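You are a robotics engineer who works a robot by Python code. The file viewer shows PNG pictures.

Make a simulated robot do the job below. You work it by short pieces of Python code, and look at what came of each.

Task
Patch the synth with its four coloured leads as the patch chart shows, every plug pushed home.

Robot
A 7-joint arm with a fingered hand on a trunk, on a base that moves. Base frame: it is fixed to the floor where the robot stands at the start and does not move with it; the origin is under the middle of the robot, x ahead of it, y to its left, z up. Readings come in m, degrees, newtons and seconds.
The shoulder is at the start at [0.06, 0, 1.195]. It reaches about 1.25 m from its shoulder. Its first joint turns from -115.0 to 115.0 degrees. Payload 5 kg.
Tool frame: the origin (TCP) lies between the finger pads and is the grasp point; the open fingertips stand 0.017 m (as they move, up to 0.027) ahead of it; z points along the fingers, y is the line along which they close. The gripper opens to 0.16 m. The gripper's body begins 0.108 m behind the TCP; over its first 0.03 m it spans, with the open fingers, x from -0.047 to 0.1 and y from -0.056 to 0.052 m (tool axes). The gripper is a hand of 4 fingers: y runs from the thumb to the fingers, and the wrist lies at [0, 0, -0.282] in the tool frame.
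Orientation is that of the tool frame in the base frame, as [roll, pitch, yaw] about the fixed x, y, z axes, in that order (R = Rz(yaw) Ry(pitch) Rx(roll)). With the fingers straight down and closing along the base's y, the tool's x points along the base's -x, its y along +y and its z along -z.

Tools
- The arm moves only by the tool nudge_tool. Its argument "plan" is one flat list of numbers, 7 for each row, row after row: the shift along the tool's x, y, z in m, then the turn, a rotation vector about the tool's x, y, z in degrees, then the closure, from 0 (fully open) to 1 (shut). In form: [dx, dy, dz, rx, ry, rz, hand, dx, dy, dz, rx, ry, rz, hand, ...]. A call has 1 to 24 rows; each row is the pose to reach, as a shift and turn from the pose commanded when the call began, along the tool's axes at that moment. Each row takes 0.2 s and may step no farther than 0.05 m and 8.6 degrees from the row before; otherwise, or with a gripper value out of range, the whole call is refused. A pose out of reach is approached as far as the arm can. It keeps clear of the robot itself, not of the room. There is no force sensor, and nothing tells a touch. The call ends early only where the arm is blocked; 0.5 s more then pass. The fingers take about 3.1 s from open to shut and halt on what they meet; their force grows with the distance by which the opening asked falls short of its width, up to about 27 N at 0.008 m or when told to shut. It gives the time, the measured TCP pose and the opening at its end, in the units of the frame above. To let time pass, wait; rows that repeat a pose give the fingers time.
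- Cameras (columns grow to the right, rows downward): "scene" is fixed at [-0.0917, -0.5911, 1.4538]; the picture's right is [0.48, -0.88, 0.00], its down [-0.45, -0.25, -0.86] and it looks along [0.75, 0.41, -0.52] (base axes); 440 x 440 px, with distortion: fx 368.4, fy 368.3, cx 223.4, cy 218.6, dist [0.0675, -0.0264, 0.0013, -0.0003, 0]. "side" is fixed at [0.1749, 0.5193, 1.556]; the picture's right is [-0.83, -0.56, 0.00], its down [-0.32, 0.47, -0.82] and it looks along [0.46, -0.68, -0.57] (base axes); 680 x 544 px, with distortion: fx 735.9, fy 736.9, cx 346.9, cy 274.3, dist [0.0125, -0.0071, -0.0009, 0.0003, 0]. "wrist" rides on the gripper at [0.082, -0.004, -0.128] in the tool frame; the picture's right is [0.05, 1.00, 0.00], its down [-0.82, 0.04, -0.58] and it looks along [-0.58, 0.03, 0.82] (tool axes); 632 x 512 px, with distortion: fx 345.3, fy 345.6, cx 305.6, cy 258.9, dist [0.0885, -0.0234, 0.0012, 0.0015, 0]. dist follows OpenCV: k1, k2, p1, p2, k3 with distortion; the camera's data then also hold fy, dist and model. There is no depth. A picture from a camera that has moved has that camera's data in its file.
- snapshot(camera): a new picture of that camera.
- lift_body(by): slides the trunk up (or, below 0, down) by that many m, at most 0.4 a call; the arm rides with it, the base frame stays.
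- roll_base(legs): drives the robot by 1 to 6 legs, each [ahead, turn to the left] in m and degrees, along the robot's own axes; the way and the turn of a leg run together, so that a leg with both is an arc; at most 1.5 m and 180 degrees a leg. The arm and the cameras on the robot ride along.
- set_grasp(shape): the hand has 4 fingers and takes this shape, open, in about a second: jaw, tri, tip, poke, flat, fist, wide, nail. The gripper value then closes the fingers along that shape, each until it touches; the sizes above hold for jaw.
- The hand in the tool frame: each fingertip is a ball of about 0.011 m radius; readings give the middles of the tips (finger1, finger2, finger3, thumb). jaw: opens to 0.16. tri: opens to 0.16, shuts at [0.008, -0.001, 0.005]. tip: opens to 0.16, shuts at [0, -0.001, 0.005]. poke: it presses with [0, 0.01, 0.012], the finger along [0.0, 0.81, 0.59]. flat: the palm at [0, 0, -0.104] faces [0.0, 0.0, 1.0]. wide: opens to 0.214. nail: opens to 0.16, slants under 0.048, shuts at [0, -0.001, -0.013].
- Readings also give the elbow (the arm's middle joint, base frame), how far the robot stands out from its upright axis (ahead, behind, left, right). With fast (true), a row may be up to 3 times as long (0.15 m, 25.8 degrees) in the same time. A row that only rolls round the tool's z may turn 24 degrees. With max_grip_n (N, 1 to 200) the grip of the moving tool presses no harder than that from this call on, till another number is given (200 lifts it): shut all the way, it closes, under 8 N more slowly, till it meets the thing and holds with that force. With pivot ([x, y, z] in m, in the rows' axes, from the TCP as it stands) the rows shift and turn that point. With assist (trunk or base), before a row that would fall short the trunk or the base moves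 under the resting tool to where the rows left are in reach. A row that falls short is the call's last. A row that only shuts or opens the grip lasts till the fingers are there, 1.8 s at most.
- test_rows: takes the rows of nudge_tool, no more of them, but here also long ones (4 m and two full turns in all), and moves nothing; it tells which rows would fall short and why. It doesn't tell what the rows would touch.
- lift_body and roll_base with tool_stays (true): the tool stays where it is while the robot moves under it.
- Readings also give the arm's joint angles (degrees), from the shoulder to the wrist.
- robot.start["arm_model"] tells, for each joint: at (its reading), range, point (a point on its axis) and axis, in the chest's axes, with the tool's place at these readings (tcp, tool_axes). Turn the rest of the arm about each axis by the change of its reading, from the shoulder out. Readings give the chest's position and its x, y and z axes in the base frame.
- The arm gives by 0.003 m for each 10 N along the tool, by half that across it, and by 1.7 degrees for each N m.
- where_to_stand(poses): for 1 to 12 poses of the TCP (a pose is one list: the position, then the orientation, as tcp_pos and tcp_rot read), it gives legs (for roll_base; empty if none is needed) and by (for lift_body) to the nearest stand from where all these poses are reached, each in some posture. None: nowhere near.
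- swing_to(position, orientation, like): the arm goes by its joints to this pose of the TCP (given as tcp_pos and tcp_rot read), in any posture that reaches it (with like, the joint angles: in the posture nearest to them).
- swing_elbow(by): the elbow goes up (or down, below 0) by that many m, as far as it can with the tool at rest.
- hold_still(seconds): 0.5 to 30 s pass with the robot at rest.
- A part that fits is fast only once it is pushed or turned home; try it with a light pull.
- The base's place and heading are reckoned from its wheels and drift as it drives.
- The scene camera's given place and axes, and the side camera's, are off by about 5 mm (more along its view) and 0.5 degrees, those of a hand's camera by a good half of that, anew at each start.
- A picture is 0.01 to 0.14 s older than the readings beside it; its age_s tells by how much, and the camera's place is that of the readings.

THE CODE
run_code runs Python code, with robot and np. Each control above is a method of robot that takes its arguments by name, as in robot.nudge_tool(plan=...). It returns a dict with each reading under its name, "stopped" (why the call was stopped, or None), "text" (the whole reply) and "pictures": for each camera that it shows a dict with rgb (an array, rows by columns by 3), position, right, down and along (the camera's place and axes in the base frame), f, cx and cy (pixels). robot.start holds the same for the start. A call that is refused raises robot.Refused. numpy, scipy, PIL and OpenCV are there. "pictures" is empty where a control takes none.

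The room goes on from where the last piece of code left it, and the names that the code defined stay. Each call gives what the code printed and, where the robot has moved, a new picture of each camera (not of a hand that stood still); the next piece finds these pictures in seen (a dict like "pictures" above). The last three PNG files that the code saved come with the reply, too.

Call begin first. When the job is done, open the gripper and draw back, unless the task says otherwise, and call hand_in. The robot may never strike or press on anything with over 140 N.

Request:
begin()

```text
The code runs in /workdir/runs/start0.
t: 0.0
tcp_pos: [0.5586, 0.3097, 1.0771]
tcp_rot: [-180.0, 0.0, 179.9]
gripper_width: 0.1599
shape: jaw
fingertips: [[0.0296, 0.0898, 0.0069], [0.0001, 0.09, 0.0069], [-0.0301, 0.09, 0.0067], [-0.0001, -0.0921, 0.0035]]
joint angles: [-10.3, 23.3, 26.2, 112.0, -13.7, 47.7, -46.1]
elbow: [0.2833, 0.058, 1.6369]
trunk travel left (down, up): [-0.55, 0.44]
robot x, y, heading: [-0.0017, -0.0008, 0.0]
stands out: [0.628, 0.31, 0.411, 0.35]
chest position: [0.0005, 0.0001, 1.1943]
chest axes: [[1.0, 0.0, -0.0001], [0.0, 1.0, -0.0002], [0.0001, 0.0002, 1.0]]
at 0 s; pictures: scene, wrist, side
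```

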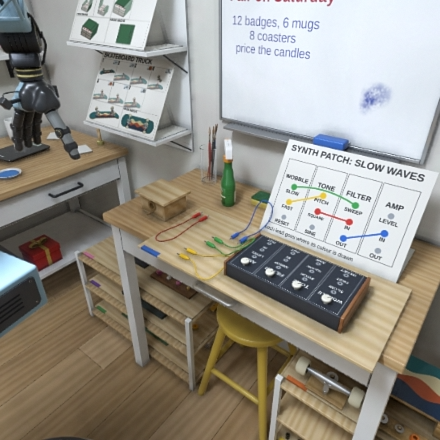

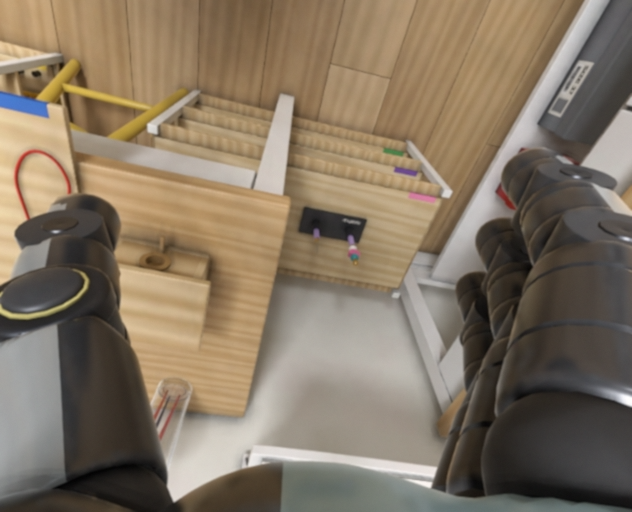

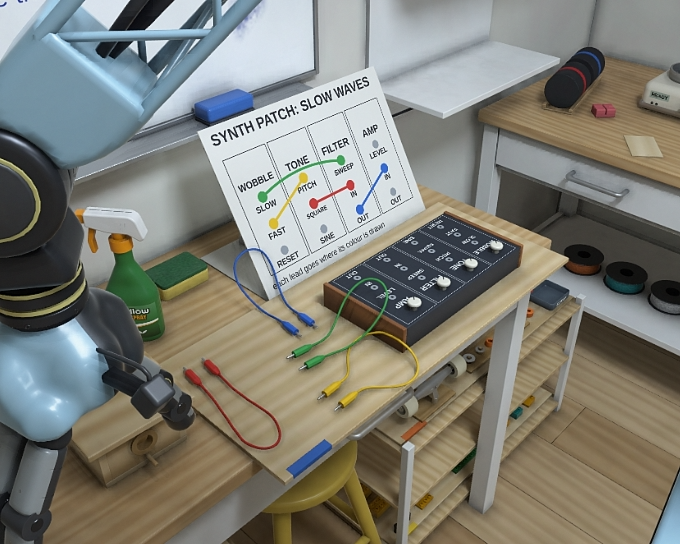

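```python
import cv2, json
from PIL import Image
S=robot.start
print(S.keys())
for k,v in S.items():
    if k not in('pictures','text'): print(k,v)
for n,p in S['pictures'].items():
    print(n,{k:v for k,v in p.items() if k!='rgb'})
def crop(p,box,s,name):
    im=p['rgb'] if isinstance(p,dict) else p
    x0,y0,x1,y1=box
    c=cv2.resize(np.ascontiguousarray(im[y0:y1,x0:x1]),None,fx=s,fy=s,interpolation=cv2.INTER_CUBIC)
    Image.fromarray(c).save(name)
crop(S['pictures']['side'],(170,50,550,480),3,'a.png')
crop(S['pictures']['scene'],(130,120,440,350),4,'b.png')
```

```text
dict_keys(['stopped', 'text', 't', 'tcp_pos', 'tcp_rot', 'gripper_width', 'shape', 'fingertips', 'joint angles', 'elbow', 'trunk travel left (down, up)', 'robot x, y, heading', 'stands out', 'chest position', 'chest axes', 'pictures', 'arm_model'])
stopped None
t 0.0
tcp_pos [0.5586, 0.3097, 1.0771]
tcp_rot [-180.0, 0.0, 179.9]
gripper_width 0.1599
shape jaw
fingertips [[0.0296, 0.0898, 0.0069], [0.0001, 0.09, 0.0069], [-0.0301, 0.09, 0.0067], [-0.0001, -0.0921, 0.0035]]
joint angles [-10.3, 23.3, 26.2, 112.0, -13.7, 47.7, -46.1]
elbow [0.2833, 0.058, 1.6369]
trunk travel left (down, up) [-0.55, 0.44]
robot x, y, heading [-0.0017, -0.0008, 0.0]
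stands out [0.628, 0.31, 0.411, 0.35]
chest position [0.0005, 0.0001, 1.1943]
chest axes [[1.0, 0.0, -0.0001], [0.0, 1.0, -0.0002], [0.0001, 0.0002, 1.0]]
arm_model {'at': [-10.26, 23.29, 26.22, 112.0, -13.66, 47.7, -46.11], 'range': [[-112.0, 112.0], [-18.0, 155.0], [-147.0, 147.0], [2.0, 147.0], [-164.0, 164.0], [-115.0, 115.0], [-172.0, 172.0]], 'point': [[0.0599, -0.0002, -0.0999], [0.0599, -0.0002, 0.0001], [0.1182, 0.0103, 0.1376], [0.2858, 0.06, 0.4433], [0.3918, 0.1479, 0.3751], [0.5589, 0.3086, 0.1643], [0.5589, 0.3086, 0.0943]], 'axis': [[0.0001, 0.0002, -1.0], [-0.1781, 0.984, 0.0001], [0.3891, 0.0703, 0.9185], [-0.5591, 0.8105, 0.1748], [0.5331, 0.5129, -0.6728], [-0.6932, 0.7207, 0.0001], [0.0, 0.0002, -1.0]], 'slides': [False, False, False, False, False, False, False], 'tcp': [0.5589, 0.3086, -0.1174], 'tool_axes': [[-1.0, 0.0001, 0.0], [0.0001, 1.0, 0.0002], [0.0, 0.0002, -1.0]]}
scene {'position': array([-0.0917, -0.5911,  1.4538]), 'right': array([ 0.4761, -0.8794,  0.    ]), 'down': array([-0.4549, -0.2463, -0.8558]), 'along': array([ 0.7526,  0.4075, -0.5173]), 'f': 368.4, 'cx': 223.4, 'cy': 218.6, 'fy': 368.3, 'dist': array([ 0.0675, -0.0264,  0.0013, -0.0003,  0.    ]), 'model': 'radial', 'age_s': 0.046}
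wrist {'position': array([0.4778, 0.3048, 1.205 ]), 'right': array([-0.0511,  0.9987, -0.0012]), 'down': array([0.8156, 0.0425, 0.5771]), 'along': array([ 0.5763,  0.0284, -0.8167]), 'f': 345.3, 'cx': 305.6, 'cy': 258.9, 'fy': 345.6, 'dist': array([ 0.0885, -0.0234,  0.0012,  0.0015,  0.    ]), 'model': 'radial', 'age_s': 0.028}
side {'position': array([0.1749, 0.5193, 1.556 ]), 'right': array([-0.8264, -0.563 ,  0.    ]), 'down': array([-0.3225,  0.4733, -0.8197]), 'along': array([ 0.4615, -0.6775, -0.5727]), 'f': 735.9, 'cx': 346.9, 'cy': 274.3, 'fy': 736.9, 'dist': array([ 0.0125, -0.0071, -0.0009,  0.0003,  0.    ]), 'model': 'radial', 'age_s': 0.043}
at 0 s; pictures: a.png, b.png
```

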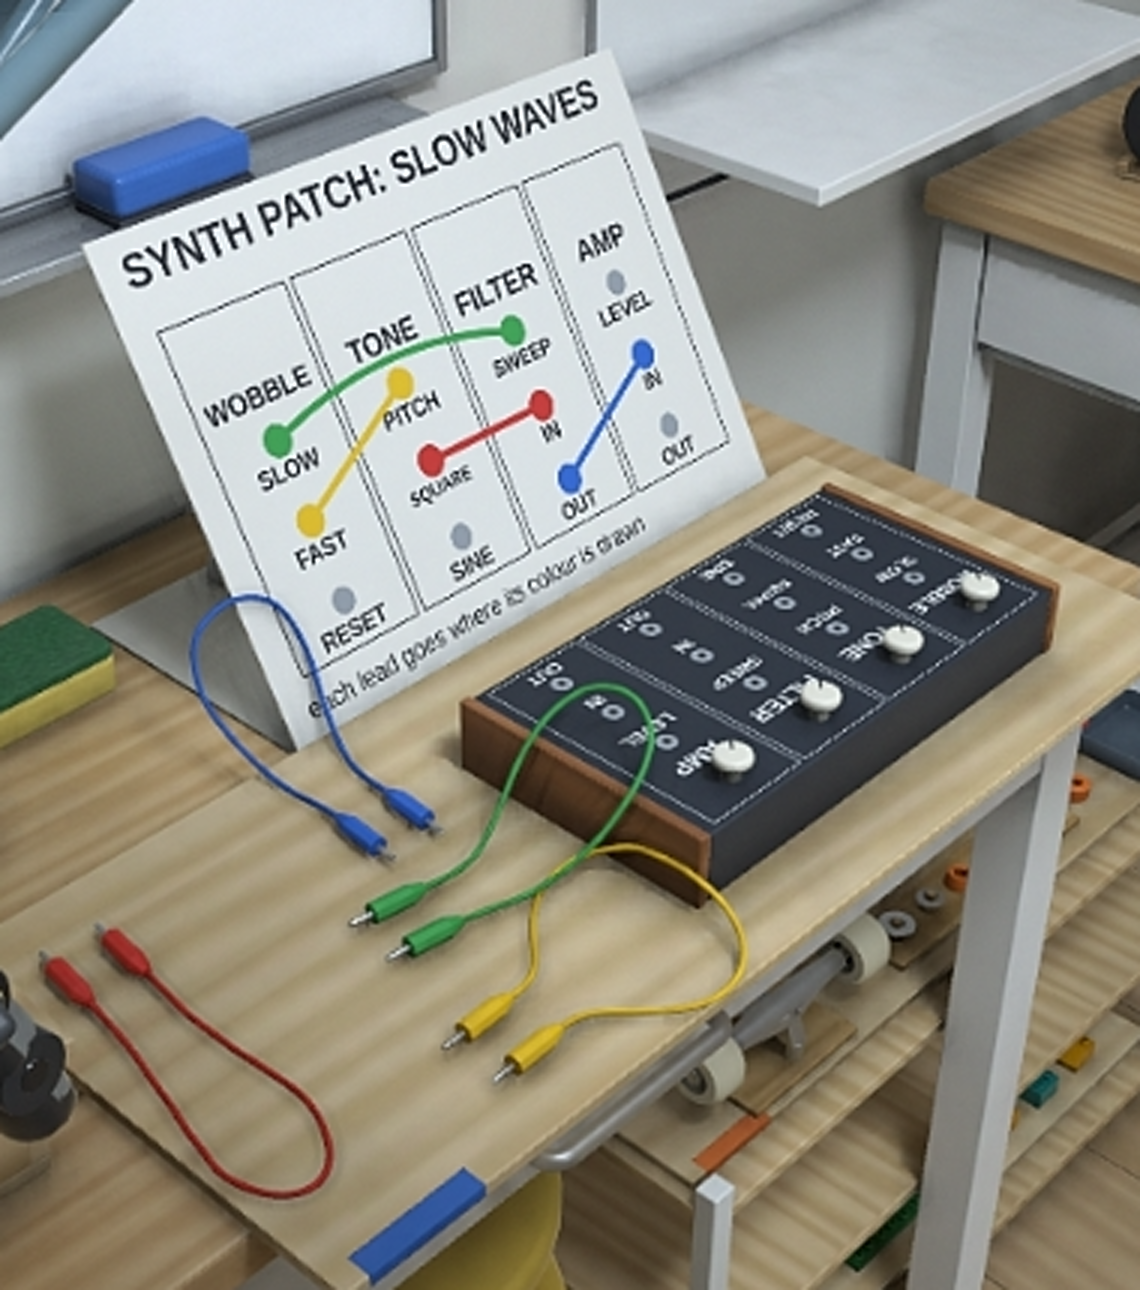

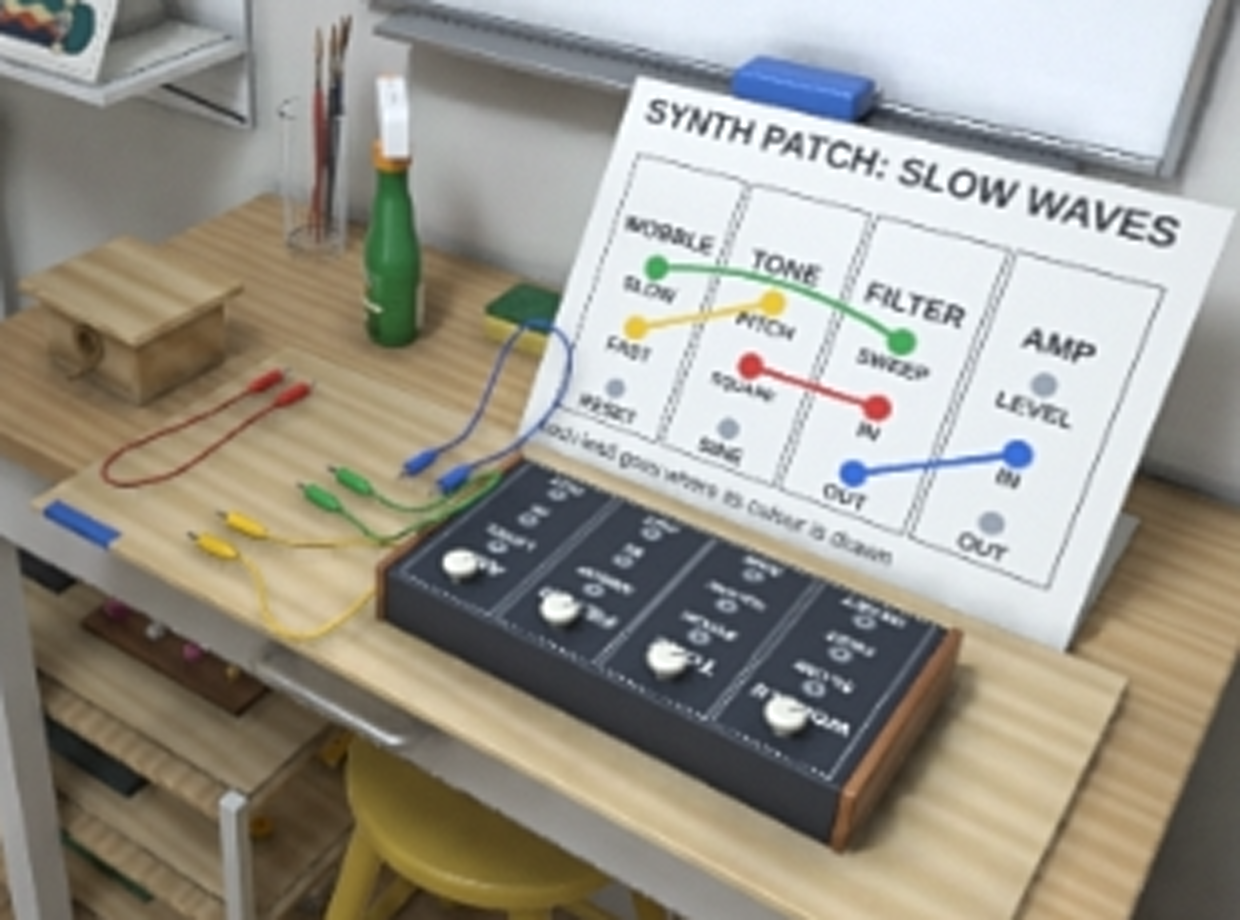

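```python
from scipy.spatial.transform import Rotation as Rot
np.set_printoptions(precision=4,suppress=True,linewidth=150)
def Kd(p):
    return np.array([[p['f'],0,p['cx']],[0,p.get('fy',p['f']),p['cy']],[0,0,1.]]),np.array(p.get('dist',np.zeros(5)),float)
def camR(p):
    M=np.array([p['right'],p['down'],p['along']],float).T
    U,_,Vt=np.linalg.svd(M); return U@Vt
def ray(p,uv):
    K,d=Kd(p)
    n=cv2.undistortPoints(np.array(uv,float).reshape(1,1,2),K,d).ravel()
    v=camR(p)@np.array([n[0],n[1],1]); return np.array(p['position'],float),v/np.linalg.norm(v)
def proj(p,X):
    K,d=Kd(p); X=np.array(X,float).reshape(-1,3)
    c=(X-p['position'])@camR(p)
    return cv2.projectPoints(c,np.zeros(3),np.zeros(3),K,d)[0].reshape(-1,2)
def tri(obs):
    A=np.zeros((3,3));b=np.zeros(3);rs=[]
    for p,uv in obs:
        o,v=ray(p,uv);M=np.eye(3)-np.outer(v,v);A+=M;b+=M@o;rs.append((o,M))
    X=np.linalg.solve(A,b)
    return X,[round(float(np.linalg.norm(M@(X-o))),4) for o,M in rs]
def onz(p,uv,z):
    o,v=ray(p,uv);return o+v*(z-o[2])/v[2]
P0=S['pictures']
def A(u,v): return (170+(u+.5)/3-.5,50+(v+.5)/3-.5)
def B(u,v): return (130+(u+.5)/4-.5,120+(v+.5)/4-.5)
pts={'amp_out':((562,683),(565,494)),'amp_in':((613,712),(533,519)),'amp_level':((667,741),(497,547)),
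'fil_out':((651,629),(652,532)),'fil_in':((702,655),(626,560)),'fil_sweep':((755,682),(594,590)),
'sine':((734,579),(753,574)),'square':((785,603),(727,605)),'pitch':((838,628),(699,636)),
'reset':((811,530),(865,621)),'fast':((861,553),(840,654)),'slow':((913,578),(814,689)),
'knobA':((733,755),(459,562)),'knobW':((978,584),(785,711)),
'red1':((68,981),(266,381)),'red2':((124,951),(293,395)),'blue1':((360,833),(420,463)),'blue2':((408,808),(455,479)),
'green1':((396,902),(351,480)),'green2':((433,934),(323,497)),'yel1':((484,1016),(245,525)),'yel2':((535,1046),(216,546)),
'chartTL':((83,244),(638,77)),'chartTR':((609,50),(1236,211)),'chartBL':((295,750),(519,440)),'tape':((372,1283),(43,514)),'boardBR':((808,457),(1129,680)),
'synFL':((705,905),(379,616)),'synFLtop':((703,838),(378,566)),'synBRtop':((825,486),(960,632))}
T0={}
for k,(a,b) in pts.items():
    X,e=tri([(P0['side'],A(*a)),(P0['scene'],B(*b))]);T0[k]=X;print(k,X,e)
```

```text
amp_out [ 0.7162 -0.3045  0.8616] [0.0002, 0.0002]
amp_in [ 0.6781 -0.2967  0.862 ] [0.0001, 0.0001]
amp_level [ 0.6386 -0.2884  0.8628] [0.0014, 0.0014]
fil_out [ 0.7013 -0.3732  0.8637] [0.0006, 0.0006]
fil_in [ 0.665  -0.3683  0.8628] [0.0006, 0.0006]
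fil_sweep [ 0.6269 -0.3612  0.8628] [0.0014, 0.0014]
sine [ 0.6889 -0.445   0.8637] [0.0006, 0.0006]
square [ 0.6518 -0.4395  0.8632] [0.001, 0.001]
pitch [ 0.6145 -0.4334  0.8634] [0.001, 0.001]
reset [ 0.6773 -0.518   0.8637] [0.0012, 0.0012]
fast [ 0.6403 -0.5118  0.8632] [0.0015, 0.0015]
slow [ 0.6032 -0.5058  0.8623] [0.0014, 0.0014]
knobA [ 0.5952 -0.2809  0.8768] [0.0013, 0.0013]
knobW [ 0.5603 -0.4984  0.8773] [0.0015, 0.0015]
red1 [ 0.8009 -0.0045  0.8262] [0.0011, 0.0011]
red2 [ 0.7934 -0.0356  0.8257] [0.0014, 0.0014]
blue1 [ 0.7545 -0.1731  0.825 ] [0.0016, 0.0016]
blue2 [ 0.748  -0.2057  0.824 ] [0.0009, 0.0009]
green1 [ 0.7056 -0.1392  0.8267] [0.0007, 0.0007]
green2 [ 0.6769 -0.1313  0.8259] [0.0004, 0.0004]
yel1 [ 0.6224 -0.0986  0.8249] [0.0012, 0.0012]
yel2 [ 0.5907 -0.0949  0.8258] [0.0012, 0.0012]
chartTL [ 0.9796 -0.2428  1.0738] [0.0011, 0.0011]
chartTR [ 0.9134 -0.6527  1.0726] [0.0011, 0.0011]
chartBL [ 0.8375 -0.2203  0.8141] [0.0022, 0.0022]
tape [0.576  0.0491 0.8135] [0.0009, 0.0009]
boardBR [ 0.7567 -0.6675  0.8193] [0.0012, 0.0012]
synFL [ 0.5798 -0.2303  0.8221] [0.0003, 0.0003]
synFLtop [ 0.5818 -0.2293  0.8636] [0.0012, 0.0012]
synBRtop [ 0.6956 -0.5702  0.8631] [0.0013, 0.0013]
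at 0 s; pictures: none, as the robot has not moved
```

```python
import datetime
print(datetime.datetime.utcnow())
st={'r':S,'g':0.0}
def upd(r):
    if 'tcp_pos' in r: st['r']=r
    if r.get('stopped'): print('STOPPED:',r['stopped'])
    return r
def RR(rpy): return Rot.from_euler('xyz',rpy,degrees=True).as_matrix()
def rpy(R): return Rot.from_matrix(R).as_euler('xyz',degrees=True)
def pose():
    r=st['r'];return np.array(r['tcp_pos'],float),RR(r['tcp_rot'])
def info():
    r=st['r'];print('t',r['t'],'pos',r['tcp_pos'],'rot',r['tcp_rot'],'w',r['gripper_width'],'q',r['joint angles'],'elbow',r['elbow'],'chest z',r['chest position'][2])
def grip(g,n=1,**kw):
    st['g']=g
    return upd(robot.nudge_tool(plan=[0,0,0,0,0,0,g]*n,**kw))
ims=[]
for sh in ['tip','nail','tri']:
    upd(robot.set_grasp(shape=sh)); print(sh,st['r']['fingertips'])
    for g in [0.5,0.7,0.8,0.92]:
        r=grip(g,2);print(g,r['gripper_width'],r['fingertips'])
        if g in(0.7,0.92): ims.append(robot.snapshot(camera='wrist')['pictures']['wrist']['rgb'])
print(r['text'])
Image.fromarray(np.vstack([np.hstack(ims[0::2]),np.hstack(ims[1::2])])).save('a.png')
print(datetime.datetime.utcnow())
```

```text
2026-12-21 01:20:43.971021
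tip [[0.0296, 0.1184, -0.0086], [0.0001, 0.09, 0.0069], [-0.0307, 0.1183, -0.0091], [0.0012, -0.0933, 0.0039]]
0.5 0.081 [[0.0296, 0.1249, -0.0151], [0.0, 0.0505, 0.0061], [-0.0309, 0.1243, -0.0147], [-0.0002, -0.0533, 0.0044]]
0.7 0.0482 [[0.03, 0.1221, -0.0123], [-0.0008, 0.034, 0.0061], [-0.0305, 0.1222, -0.0128], [0.0002, -0.0364, 0.0037]]
0.8 0.0308 [[0.0303, 0.124, -0.013], [0.0005, 0.0253, 0.0063], [-0.0302, 0.1239, -0.0143], [-0.0004, -0.0277, 0.0037]]
0.92 0.0123 [[0.0301, 0.1242, -0.0153], [0.0006, 0.0164, 0.0059], [-0.0299, 0.1238, -0.0153], [0.0001, -0.0192, 0.0034]]
nail [[0.0301, 0.1242, -0.0153], [0.0004, 0.0894, 0.0068], [-0.0299, 0.1238, -0.0153], [0.0003, -0.0872, 0.0062]]
0.5 0.0802 [[0.0297, 0.1238, -0.0139], [-0.0006, 0.0504, 0.0069], [-0.0298, 0.1245, -0.014], [-0.0008, -0.0536, 0.003]]
0.7 0.0476 [[0.0298, 0.1236, -0.0157], [-0.0002, 0.0327, -0.012], [-0.0298, 0.1241, -0.0154], [-0.0002, -0.0375, -0.0132]]
0.8 0.0318 [[0.0292, 0.1227, -0.0117], [0.0003, 0.0272, -0.012], [-0.0291, 0.1219, -0.0127], [0.0001, -0.0285, -0.0142]]
0.92 0.0122 [[0.0297, 0.1171, -0.0081], [-0.0003, 0.017, -0.012], [-0.0301, 0.1169, -0.0074], [0.0, -0.0193, -0.0139]]
tri [[0.0304, 0.0906, 0.006], [-0.0001, 0.0892, 0.0066], [-0.0302, 0.1135, -0.0063], [-0.0002, -0.0885, 0.0058]]
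0.5 0.0798 [[0.0301, 0.0496, 0.0049], [0.0009, 0.0501, 0.0065], [-0.0294, 0.1243, -0.014], [-0.0006, -0.0528, 0.0049]]
0.7 0.0449 [[0.0299, 0.0336, 0.0065], [-0.0001, 0.0325, 0.0054], [-0.0307, 0.1243, -0.014], [-0.0009, -0.0352, 0.0044]]
0.8 0.0317 [[0.0303, 0.0263, 0.006], [0.0003, 0.0254, 0.0065], [-0.03, 0.1196, -0.0106], [-0.0003, -0.0277, 0.0041]]
0.92 0.0111 [[0.0296, 0.0162, 0.006], [0.0005, 0.0161, 0.0061], [-0.0304, 0.1217, -0.0124], [0.0004, -0.0182, 0.0036]]
t: 24.6
tcp_pos: [0.5586, 0.3097, 1.0771]
tcp_rot: [-180.0, 0.0, 179.9]
gripper_width: 0.0111
shape: tri
fingertips: [[0.0296, 0.0162, 0.006], [0.0005, 0.0161, 0.0061], [-0.0304, 0.1217, -0.0124], [0.0004, -0.0182, 0.0036]]
joint angles: [-10.3, 23.3, 26.2, 112.0, -13.7, 47.7, -46.1]
elbow: [0.2833, 0.058, 1.6369]
joints allow a turn about the tool's z of: [280.0, -170.0]
trunk travel left (down, up): [-0.55, 0.44]
robot x, y, heading: [-0.0017, -0.0008, 0.0]
stands out: [0.628, 0.31, 0.446, 0.35]
chest position: [0.0005, 0.0001, 1.1943]
chest axes: [[1.0, 0.0, -0.0001], [0.0, 1.0, -0.0002], [0.0001, 0.0002, 1.0]]
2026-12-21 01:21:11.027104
at 25 s; pictures: scene, wrist, side, a.png
```

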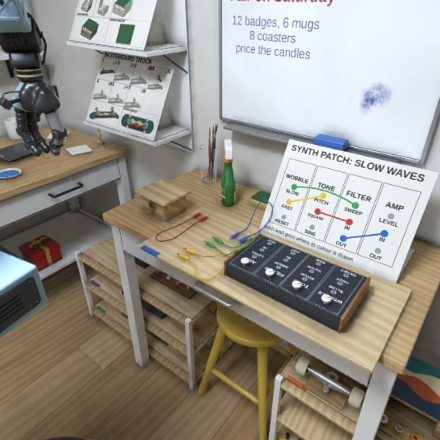

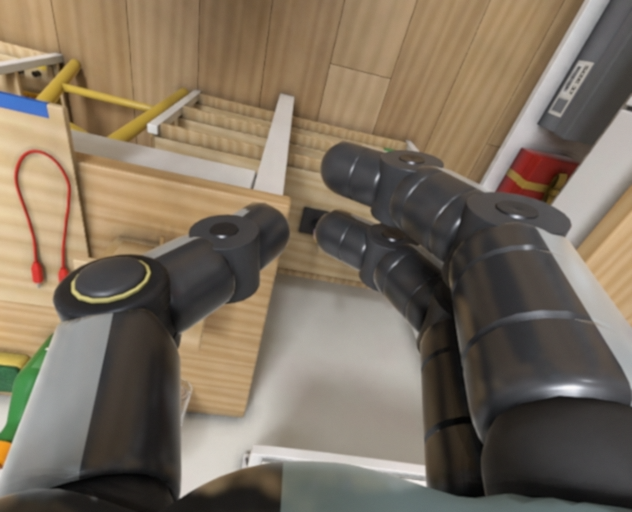

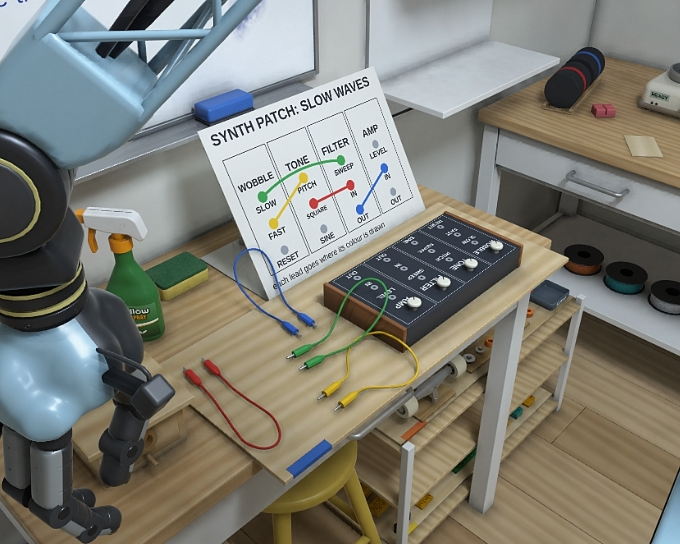

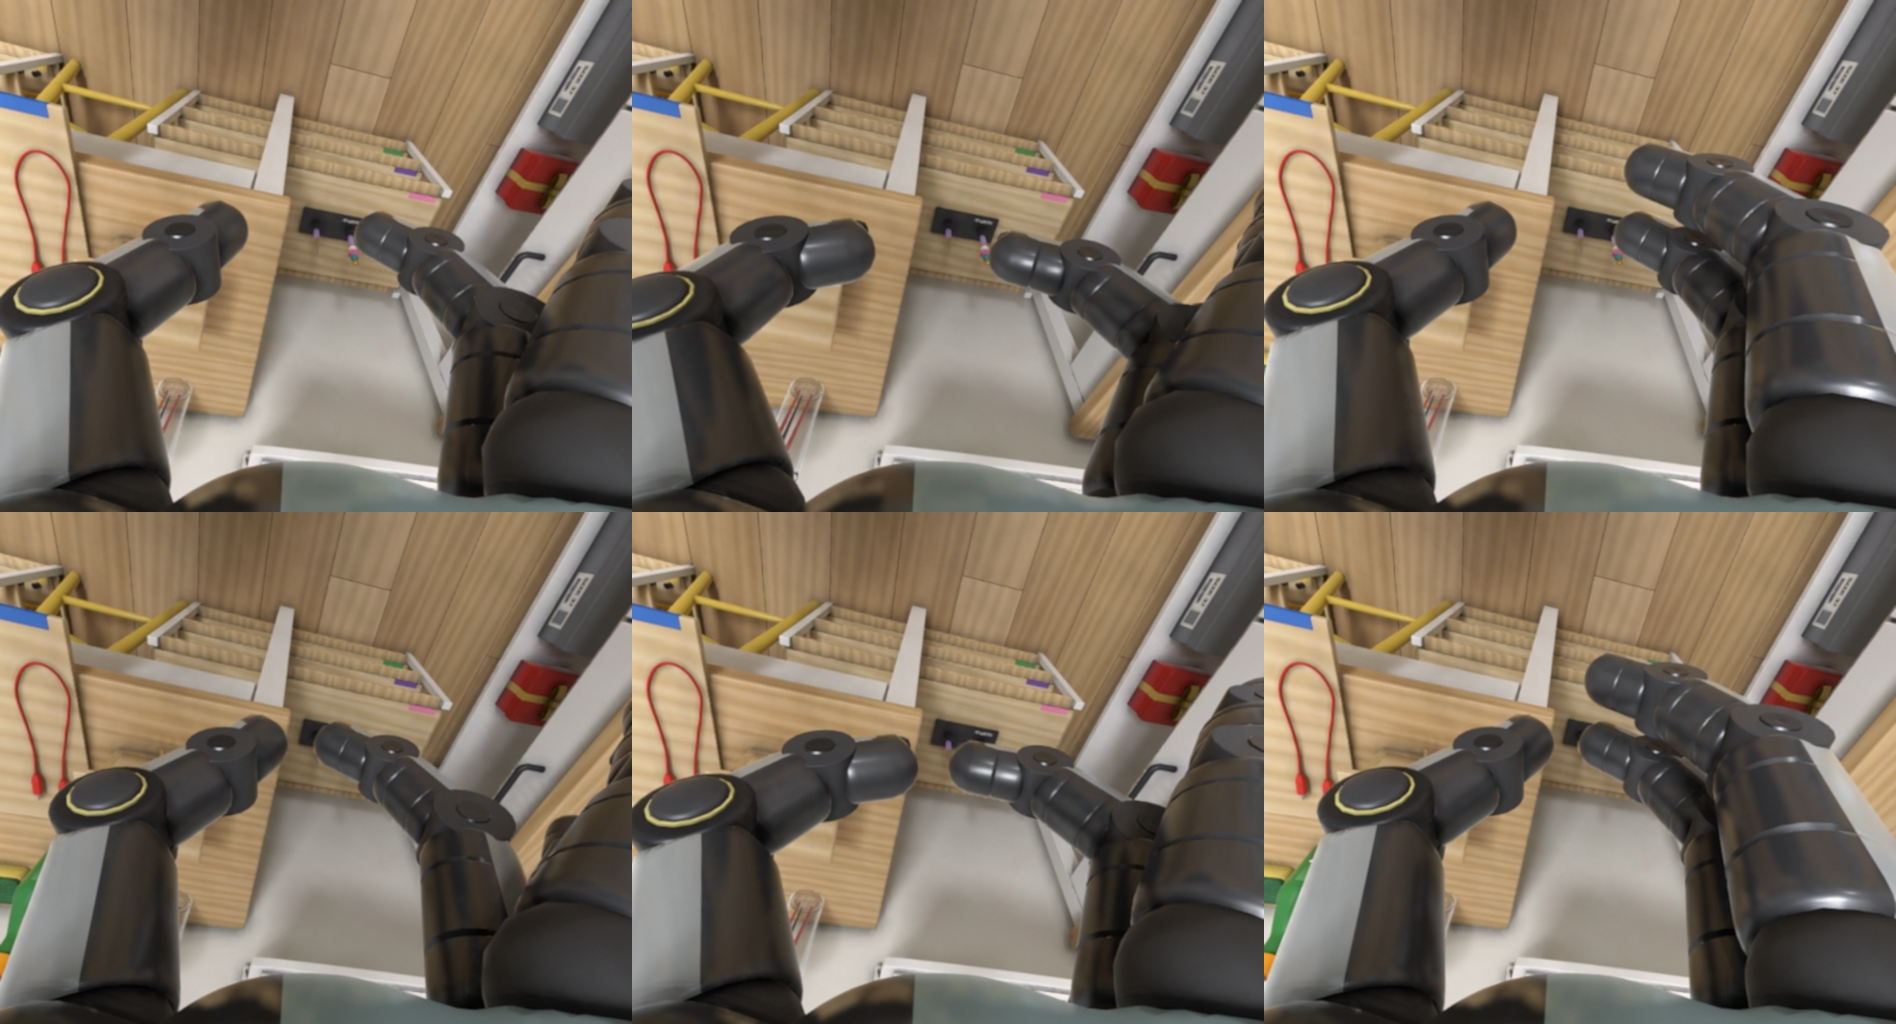

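```python
UP=np.array([0,0,1.])
def O(psi,t,roll=0):
    # psi: heading of tool x side; t: tilt of fingers toward psi; roll about heading
    h=np.array([np.cos(np.radians(psi)),np.sin(np.radians(psi)),0]);t=np.radians(t)
    z=np.sin(t)*h-np.cos(t)*UP;x=np.cos(t)*h+np.sin(t)*UP;y=np.cross(z,x)
    R=np.array([x,y,z]).T
    return Rot.from_rotvec(h*np.radians(roll)).as_matrix()@R
def mkrows(p0,R0,wps,step=0.03,ang=6,pivot=None):
    # wps list of (p,R) of the pivot point; returns list of absolute TCP poses
    pv=np.zeros(3) if pivot is None else np.array(pivot,float)
    out=[];pa,Ra=p0+R0@pv,R0
    for p,R in wps:
        p=np.array(p,float);rv=Rot.from_matrix(Ra.T@R).as_rotvec()
        n=max(1,int(np.ceil(max((np.linalg.norm(p-pa)+np.linalg.norm(rv)*np.linalg.norm(pv))/step,np.degrees(np.linalg.norm(rv))/ang)-1e-9)))
        for i in range(1,n+1):
            Ri=Ra@Rot.from_rotvec(rv*i/n).as_matrix();out.append((pa+(p-pa)*i/n-Ri@pv,Ri))
        pa,Ra=p,R
    return out
def rel(p0,R0,ps,g):
    pl=[]
    for p,R in ps: pl+=list(R0.T@(p-p0))+list(np.degrees(Rot.from_matrix(R0.T@R).as_rotvec()))+[g]
    return [float(x) for x in pl]
def path(wps,step=0.03,ang=6,pivot=None,**kw):
    p0,R0=pose();ps=mkrows(p0,R0,wps,step,ang,pivot)
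    while ps:
        ch,ps=ps[:22],ps[22:]
        r=upd(robot.nudge_tool(plan=rel(p0,R0,ch,st['g']),**kw))
        p0,R0=ch[-1];pm,Rm=pose()
        e=np.linalg.norm(pm-p0);ea=np.degrees(Rot.from_matrix(Rm.T@R0).magnitude())
        if r['stopped'] or e>0.006 or ea>3:
            print('path short',e,ea,r['text'][:400]);return False
    return True
def go(p,R=None,**kw):
    return path([(p,pose()[1] if R is None else R)],**kw)
def test(wps,pivot=None):
    p0,R0=pose();ps=mkrows(p0,R0,wps,0.15,25,pivot)
    r=robot.test_rows(plan=rel(p0,R0,ps,st['g']));print(r['text']);return r
def snap(c='wrist'):
    r=robot.snapshot(camera=c);p=r['pictures'][c];p['tcp']=pose();return p
def save(im,name,s=1):
    im=im['rgb'] if isinstance(im,dict) else im
    if s!=1: im=cv2.resize(im,None,fx=s,fy=s,interpolation=cv2.INTER_CUBIC)
    Image.fromarray(im).save(name)
upd(robot.set_grasp(shape='tip'));st['g']=0.0
test([((0.58,0.05,1.08),O(180,-20)),((0.60,-0.13,1.03),O(180,-20))])
path([((0.58,0.05,1.08),O(180,-20)),((0.60,-0.13,1.03),O(180,-20))]);info()
V={}
V['v1']=snap();save(V['v1'],'a.png',2)
```

```text
every row is in reach
fingertips at the last pose, as now bent (base frame): [[0.569, -0.01, 1.031], [0.603, -0.042, 1.024], [0.624, -0.006, 1.055], [0.603, -0.22, 1.025]]
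t 29.1 pos [0.6011, -0.132, 1.0312] rot [179.9, 20.1, -179.8] w 0.1597 q [39.2, 17.9, 25.4, 131.5, -7.9, 13.0, -99.1] elbow [0.2192, -0.1078, 1.657] chest z 1.1943
at 29 s; pictures: scene, wrist, side, a.png
```

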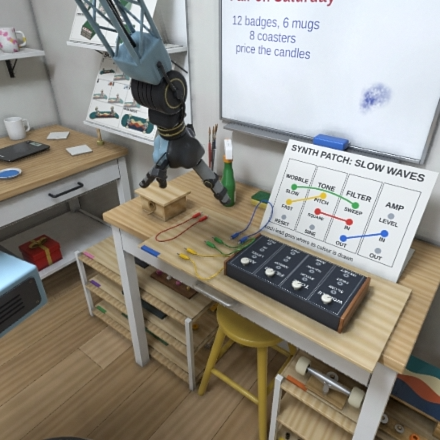

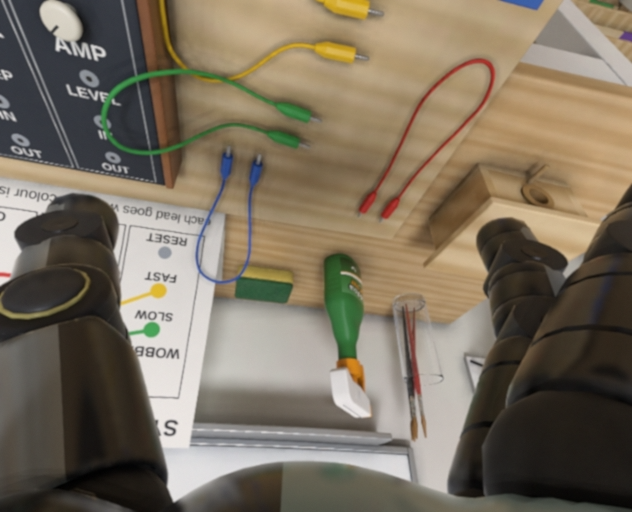

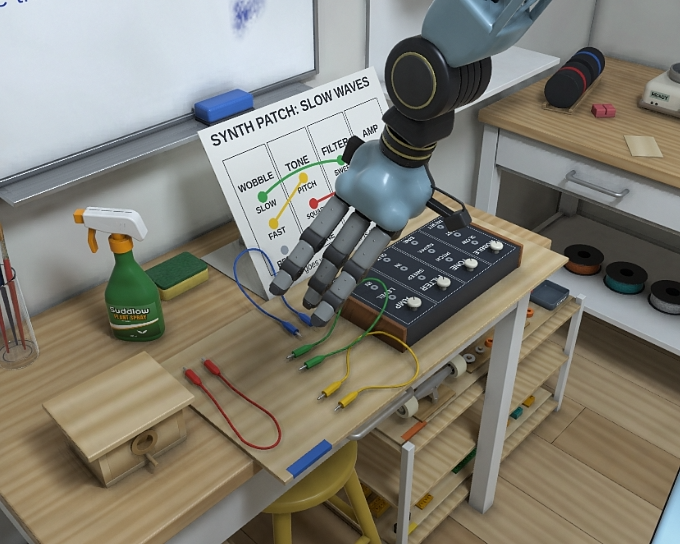

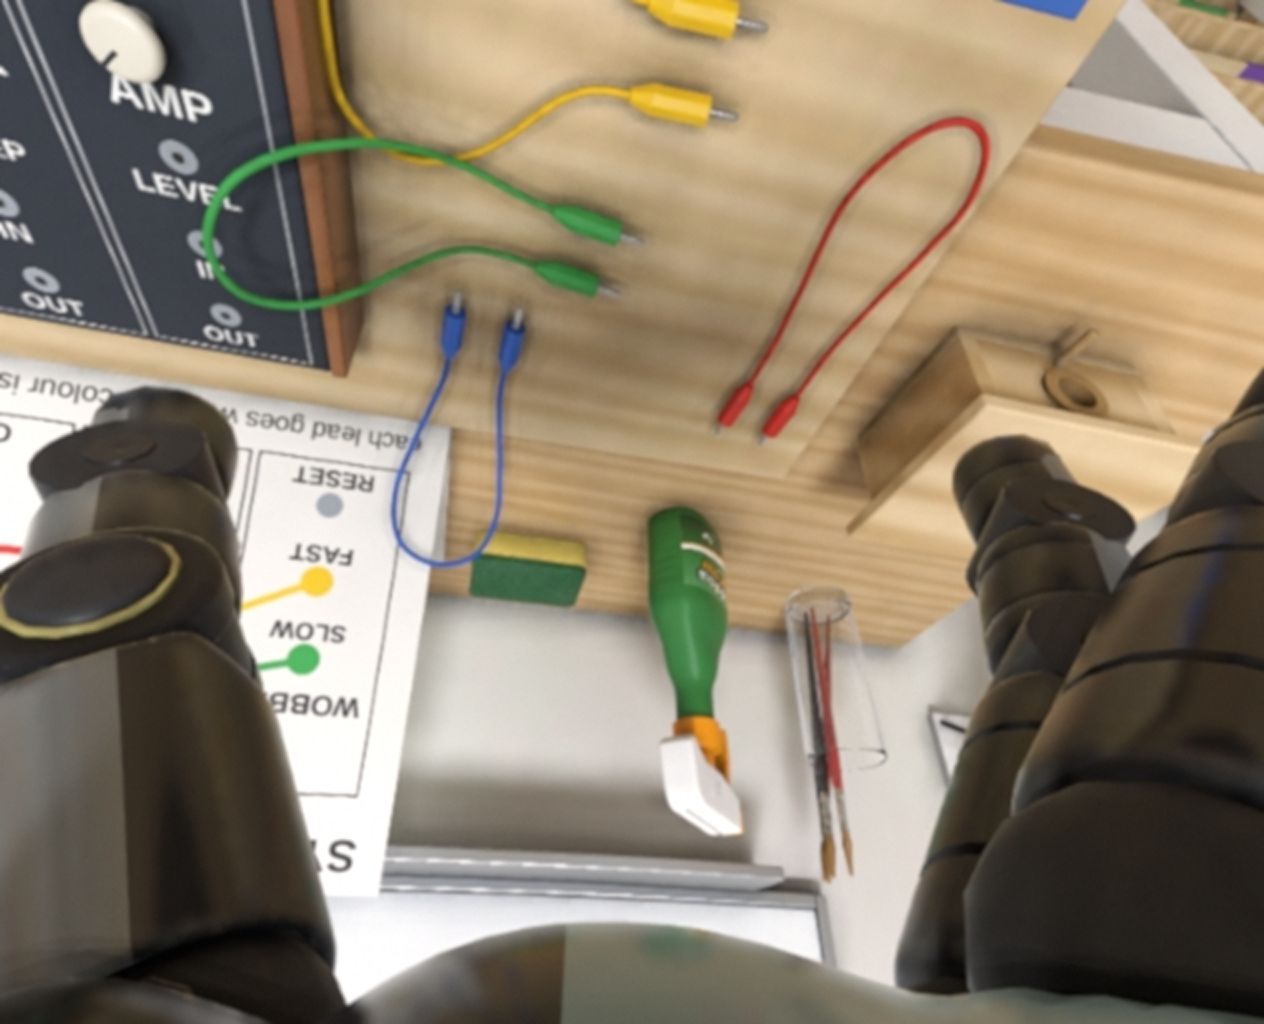

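```python
go((0.62,-0.14,0.98),O(170,20));V['v2']=snap();info()
go((0.60,-0.33,0.98),O(170,20));V['v3']=snap();info()
go((0.58,-0.46,0.97),O(170,20));V['v4']=snap();info()
save(V['v2'],'a.png',2);save(V['v3'],'b.png',2);save(V['v4'],'c.png',2)
```

```text
t 31.0 pos [0.6191, -0.1385, 0.9791] rot [-179.9, -20.2, 169.7] w 0.1597 q [24.5, 38.6, 15.0, 101.4, -11.0, 61.8, -83.9] elbow [0.3785, -0.1315, 1.5577] chest z 1.1944
t 32.8 pos [0.6011, -0.3304, 0.9804] rot [179.8, -20.0, 169.9] w 0.1597 q [36.5, 42.6, 11.3, 92.4, -14.5, 65.9, -98.3] elbow [0.3635, -0.2154, 1.5336] chest z 1.1943
t 34.3 pos [0.5805, -0.461, 0.9701] rot [-179.9, -19.9, 170.2] w 0.1597 q [43.6, 48.0, 9.2, 82.6, -16.8, 68.9, -107.9] elbow [0.3517, -0.2725, 1.4994] chest z 1.1943
at 34 s; pictures: scene, wrist, side, a.png, b.png, c.png
```

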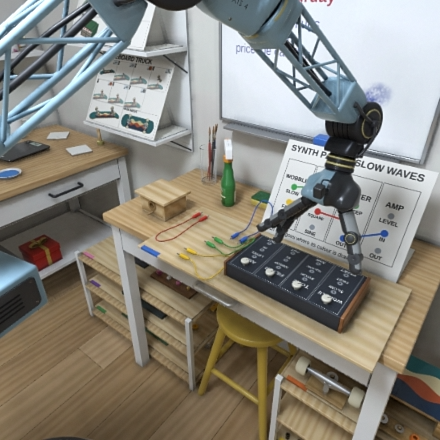

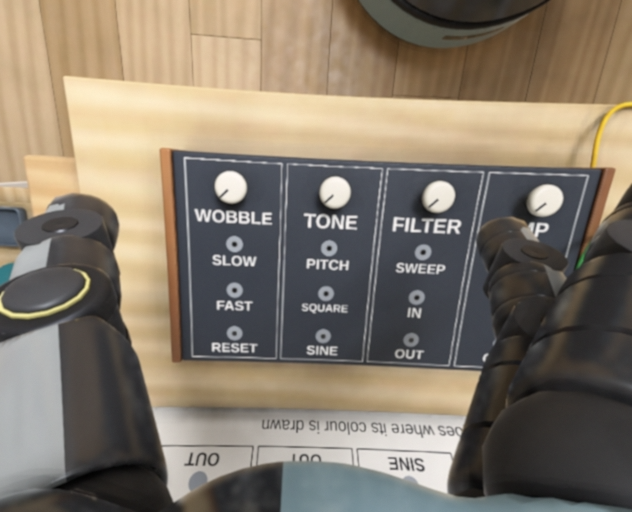

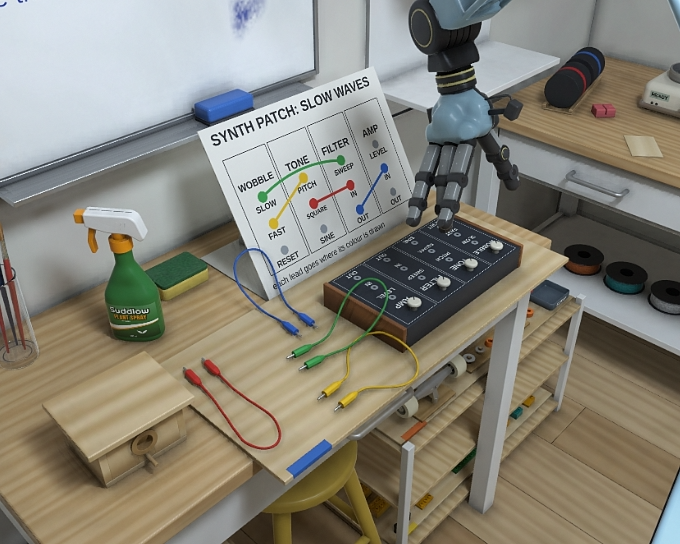

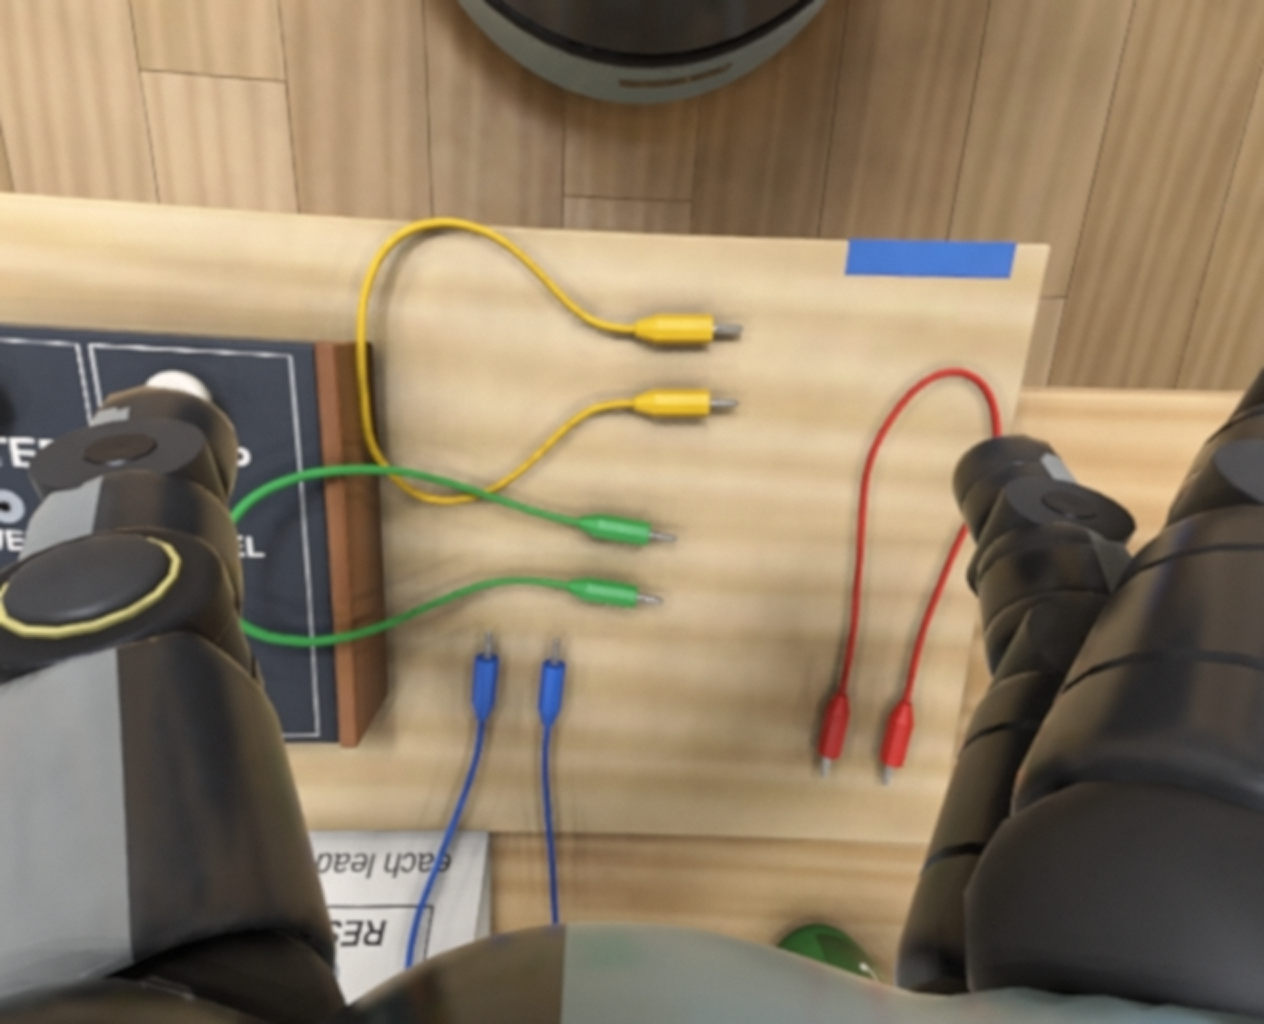

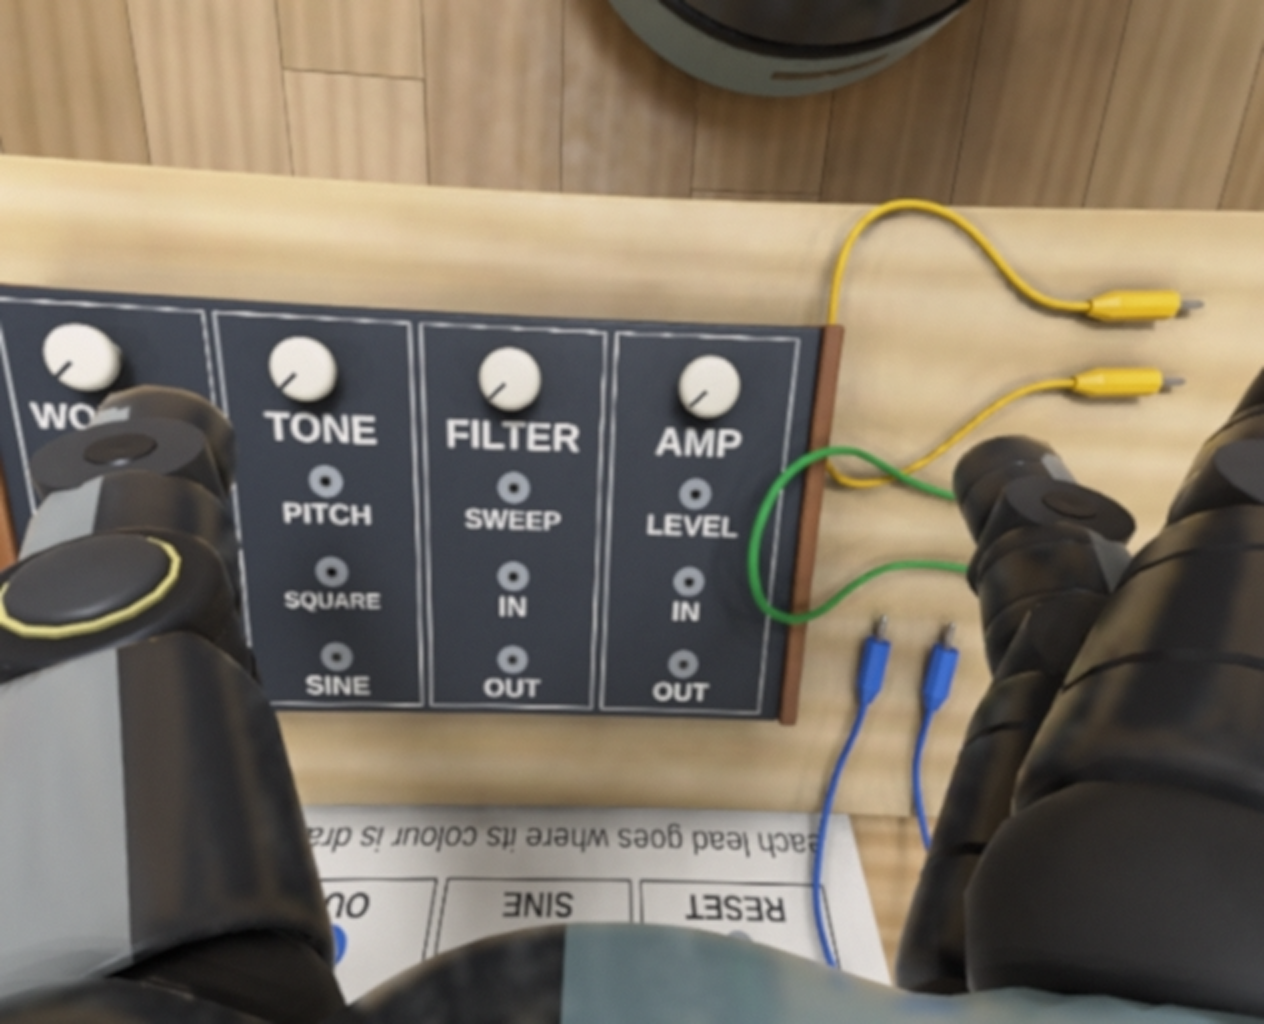

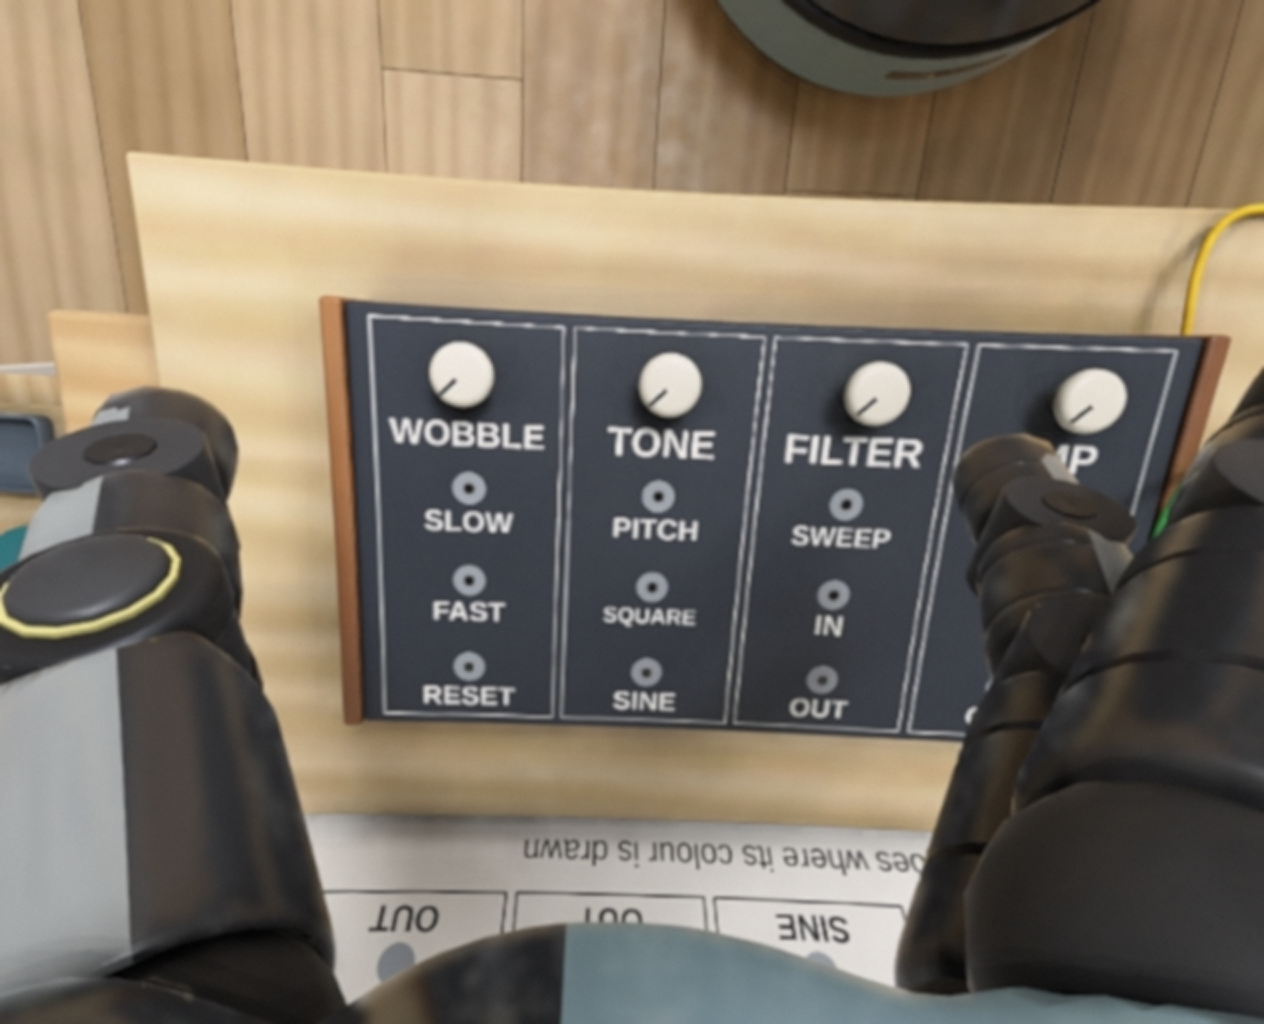

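```python
from scipy import ndimage as ndi, optimize as opt, interpolate as itp
def cmask(im,c):
    h=cv2.cvtColor(im,cv2.COLOR_RGB2HSV).astype(int);H,Sa,Va=h[...,0],h[...,1],h[...,2]
    if c=='red': m=((H<7)|(H>172))&(Sa>140)&(Va>70)
    if c=='green': m=(H>45)&(H<80)&(Sa>90)&(Va>50)
    if c=='blue': m=(H>102)&(H<122)&(Sa>120)&(Va>90)
    if c=='yellow': m=(H>20)&(H<32)&(Sa>160)&(Va>120)
    return m
def H2(u,v): return ((u+.5)/2-.5,(v+.5)/2-.5)
def carve(views,c,lo,hi,res=0.003,tol=1.5,minv=None):
    g=np.stack(np.meshgrid(*[np.arange(a,b,res) for a,b in zip(lo,hi)],indexing='ij'),-1).reshape(-1,3)
    cnt=np.zeros(len(g),int)
    for p in views:
        d=ndi.distance_transform_edt(~cmask(p['rgb'],c));uv=projf(p,g)
        ok=(uv[:,0]>=0)&(uv[:,0]<d.shape[1]-1)&(uv[:,1]>=0)&(uv[:,1]<d.shape[0]-1)
        dd=np.full(len(g),99.);dd[ok]=ndi.map_coordinates(d,uv[ok].T[::-1],order=1)
        cnt+=dd<=tol
    return g[cnt>=(minv or len(views))]
def projf(p,X):
    K,d=Kd(p);c=(np.array(X,float).reshape(-1,3)-p['position'])@camR(p)
    x=c[:,0]/c[:,2];y=c[:,1]/c[:,2];r2=x*x+y*y;k=1+d[0]*r2+d[1]*r2*r2
    u=x*k+2*d[2]*x*y+d[3]*(r2+2*x*x);v=y*k+d[2]*(r2+2*y*y)+2*d[3]*x*y
    o=np.stack([K[0,0]*u+K[0,2],K[1,1]*v+K[1,2]],1);o[(c[:,2]<=0)|(r2>2.5)]=-999
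    return o
try:
    import matplotlib;matplotlib.use('Agg');import matplotlib.pyplot as plt;print('mpl ok')
except Exception as e: print(e)
C={}
for c in['red','green','blue','yellow']:
    C[c]=carve([P0['side'],V['v1'],V['v2'],V['v3']],c,(0.5,-0.33,0.81),(0.95,0.08,0.97),tol=2.0,minv=3)
    print(c,len(C[c]),C[c].min(0),C[c].max(0),C[c][C[c][:,2].argmax()])
def plot3(C,name):
    im=np.full((1000,1500,3),255,np.uint8);col={'red':(220,0,0),'green':(0,160,0),'blue':(0,0,220),'yellow':(220,180,0)}
    for c,X in C.items():
        for x,y,z in X:
            cv2.circle(im,(int((0.1-y)*1400),int((1.0-x)*1400)),1,col[c],-1)
            cv2.circle(im,(int((0.1-y)*1400),int(720+(1.0-z)*1400)),1,col[c],-1)
            cv2.circle(im,(int(1200+(z-0.8)*1400),int((1.0-x)*1400)),1,col[c],-1)
    Image.fromarray(im).save(name)
plot3(C,'a.png')
```

```text
No module named 'matplotlib'
red 926 [ 0.626 -0.054  0.81 ] [0.824 0.036 0.858] [0.644 0.009 0.858]
green 3095 [ 0.611 -0.285  0.81 ] [ 0.947 -0.045  0.96 ] [ 0.611 -0.204  0.96 ]
blue 931 [ 0.578 -0.261  0.81 ] [0.857 0.039 0.873] [ 0.713 -0.204  0.873]
yellow 1301 [ 0.539 -0.243  0.81 ] [ 0.656 -0.09   0.936] [ 0.581 -0.198  0.936]
at 34 s; pictures: a.png
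```

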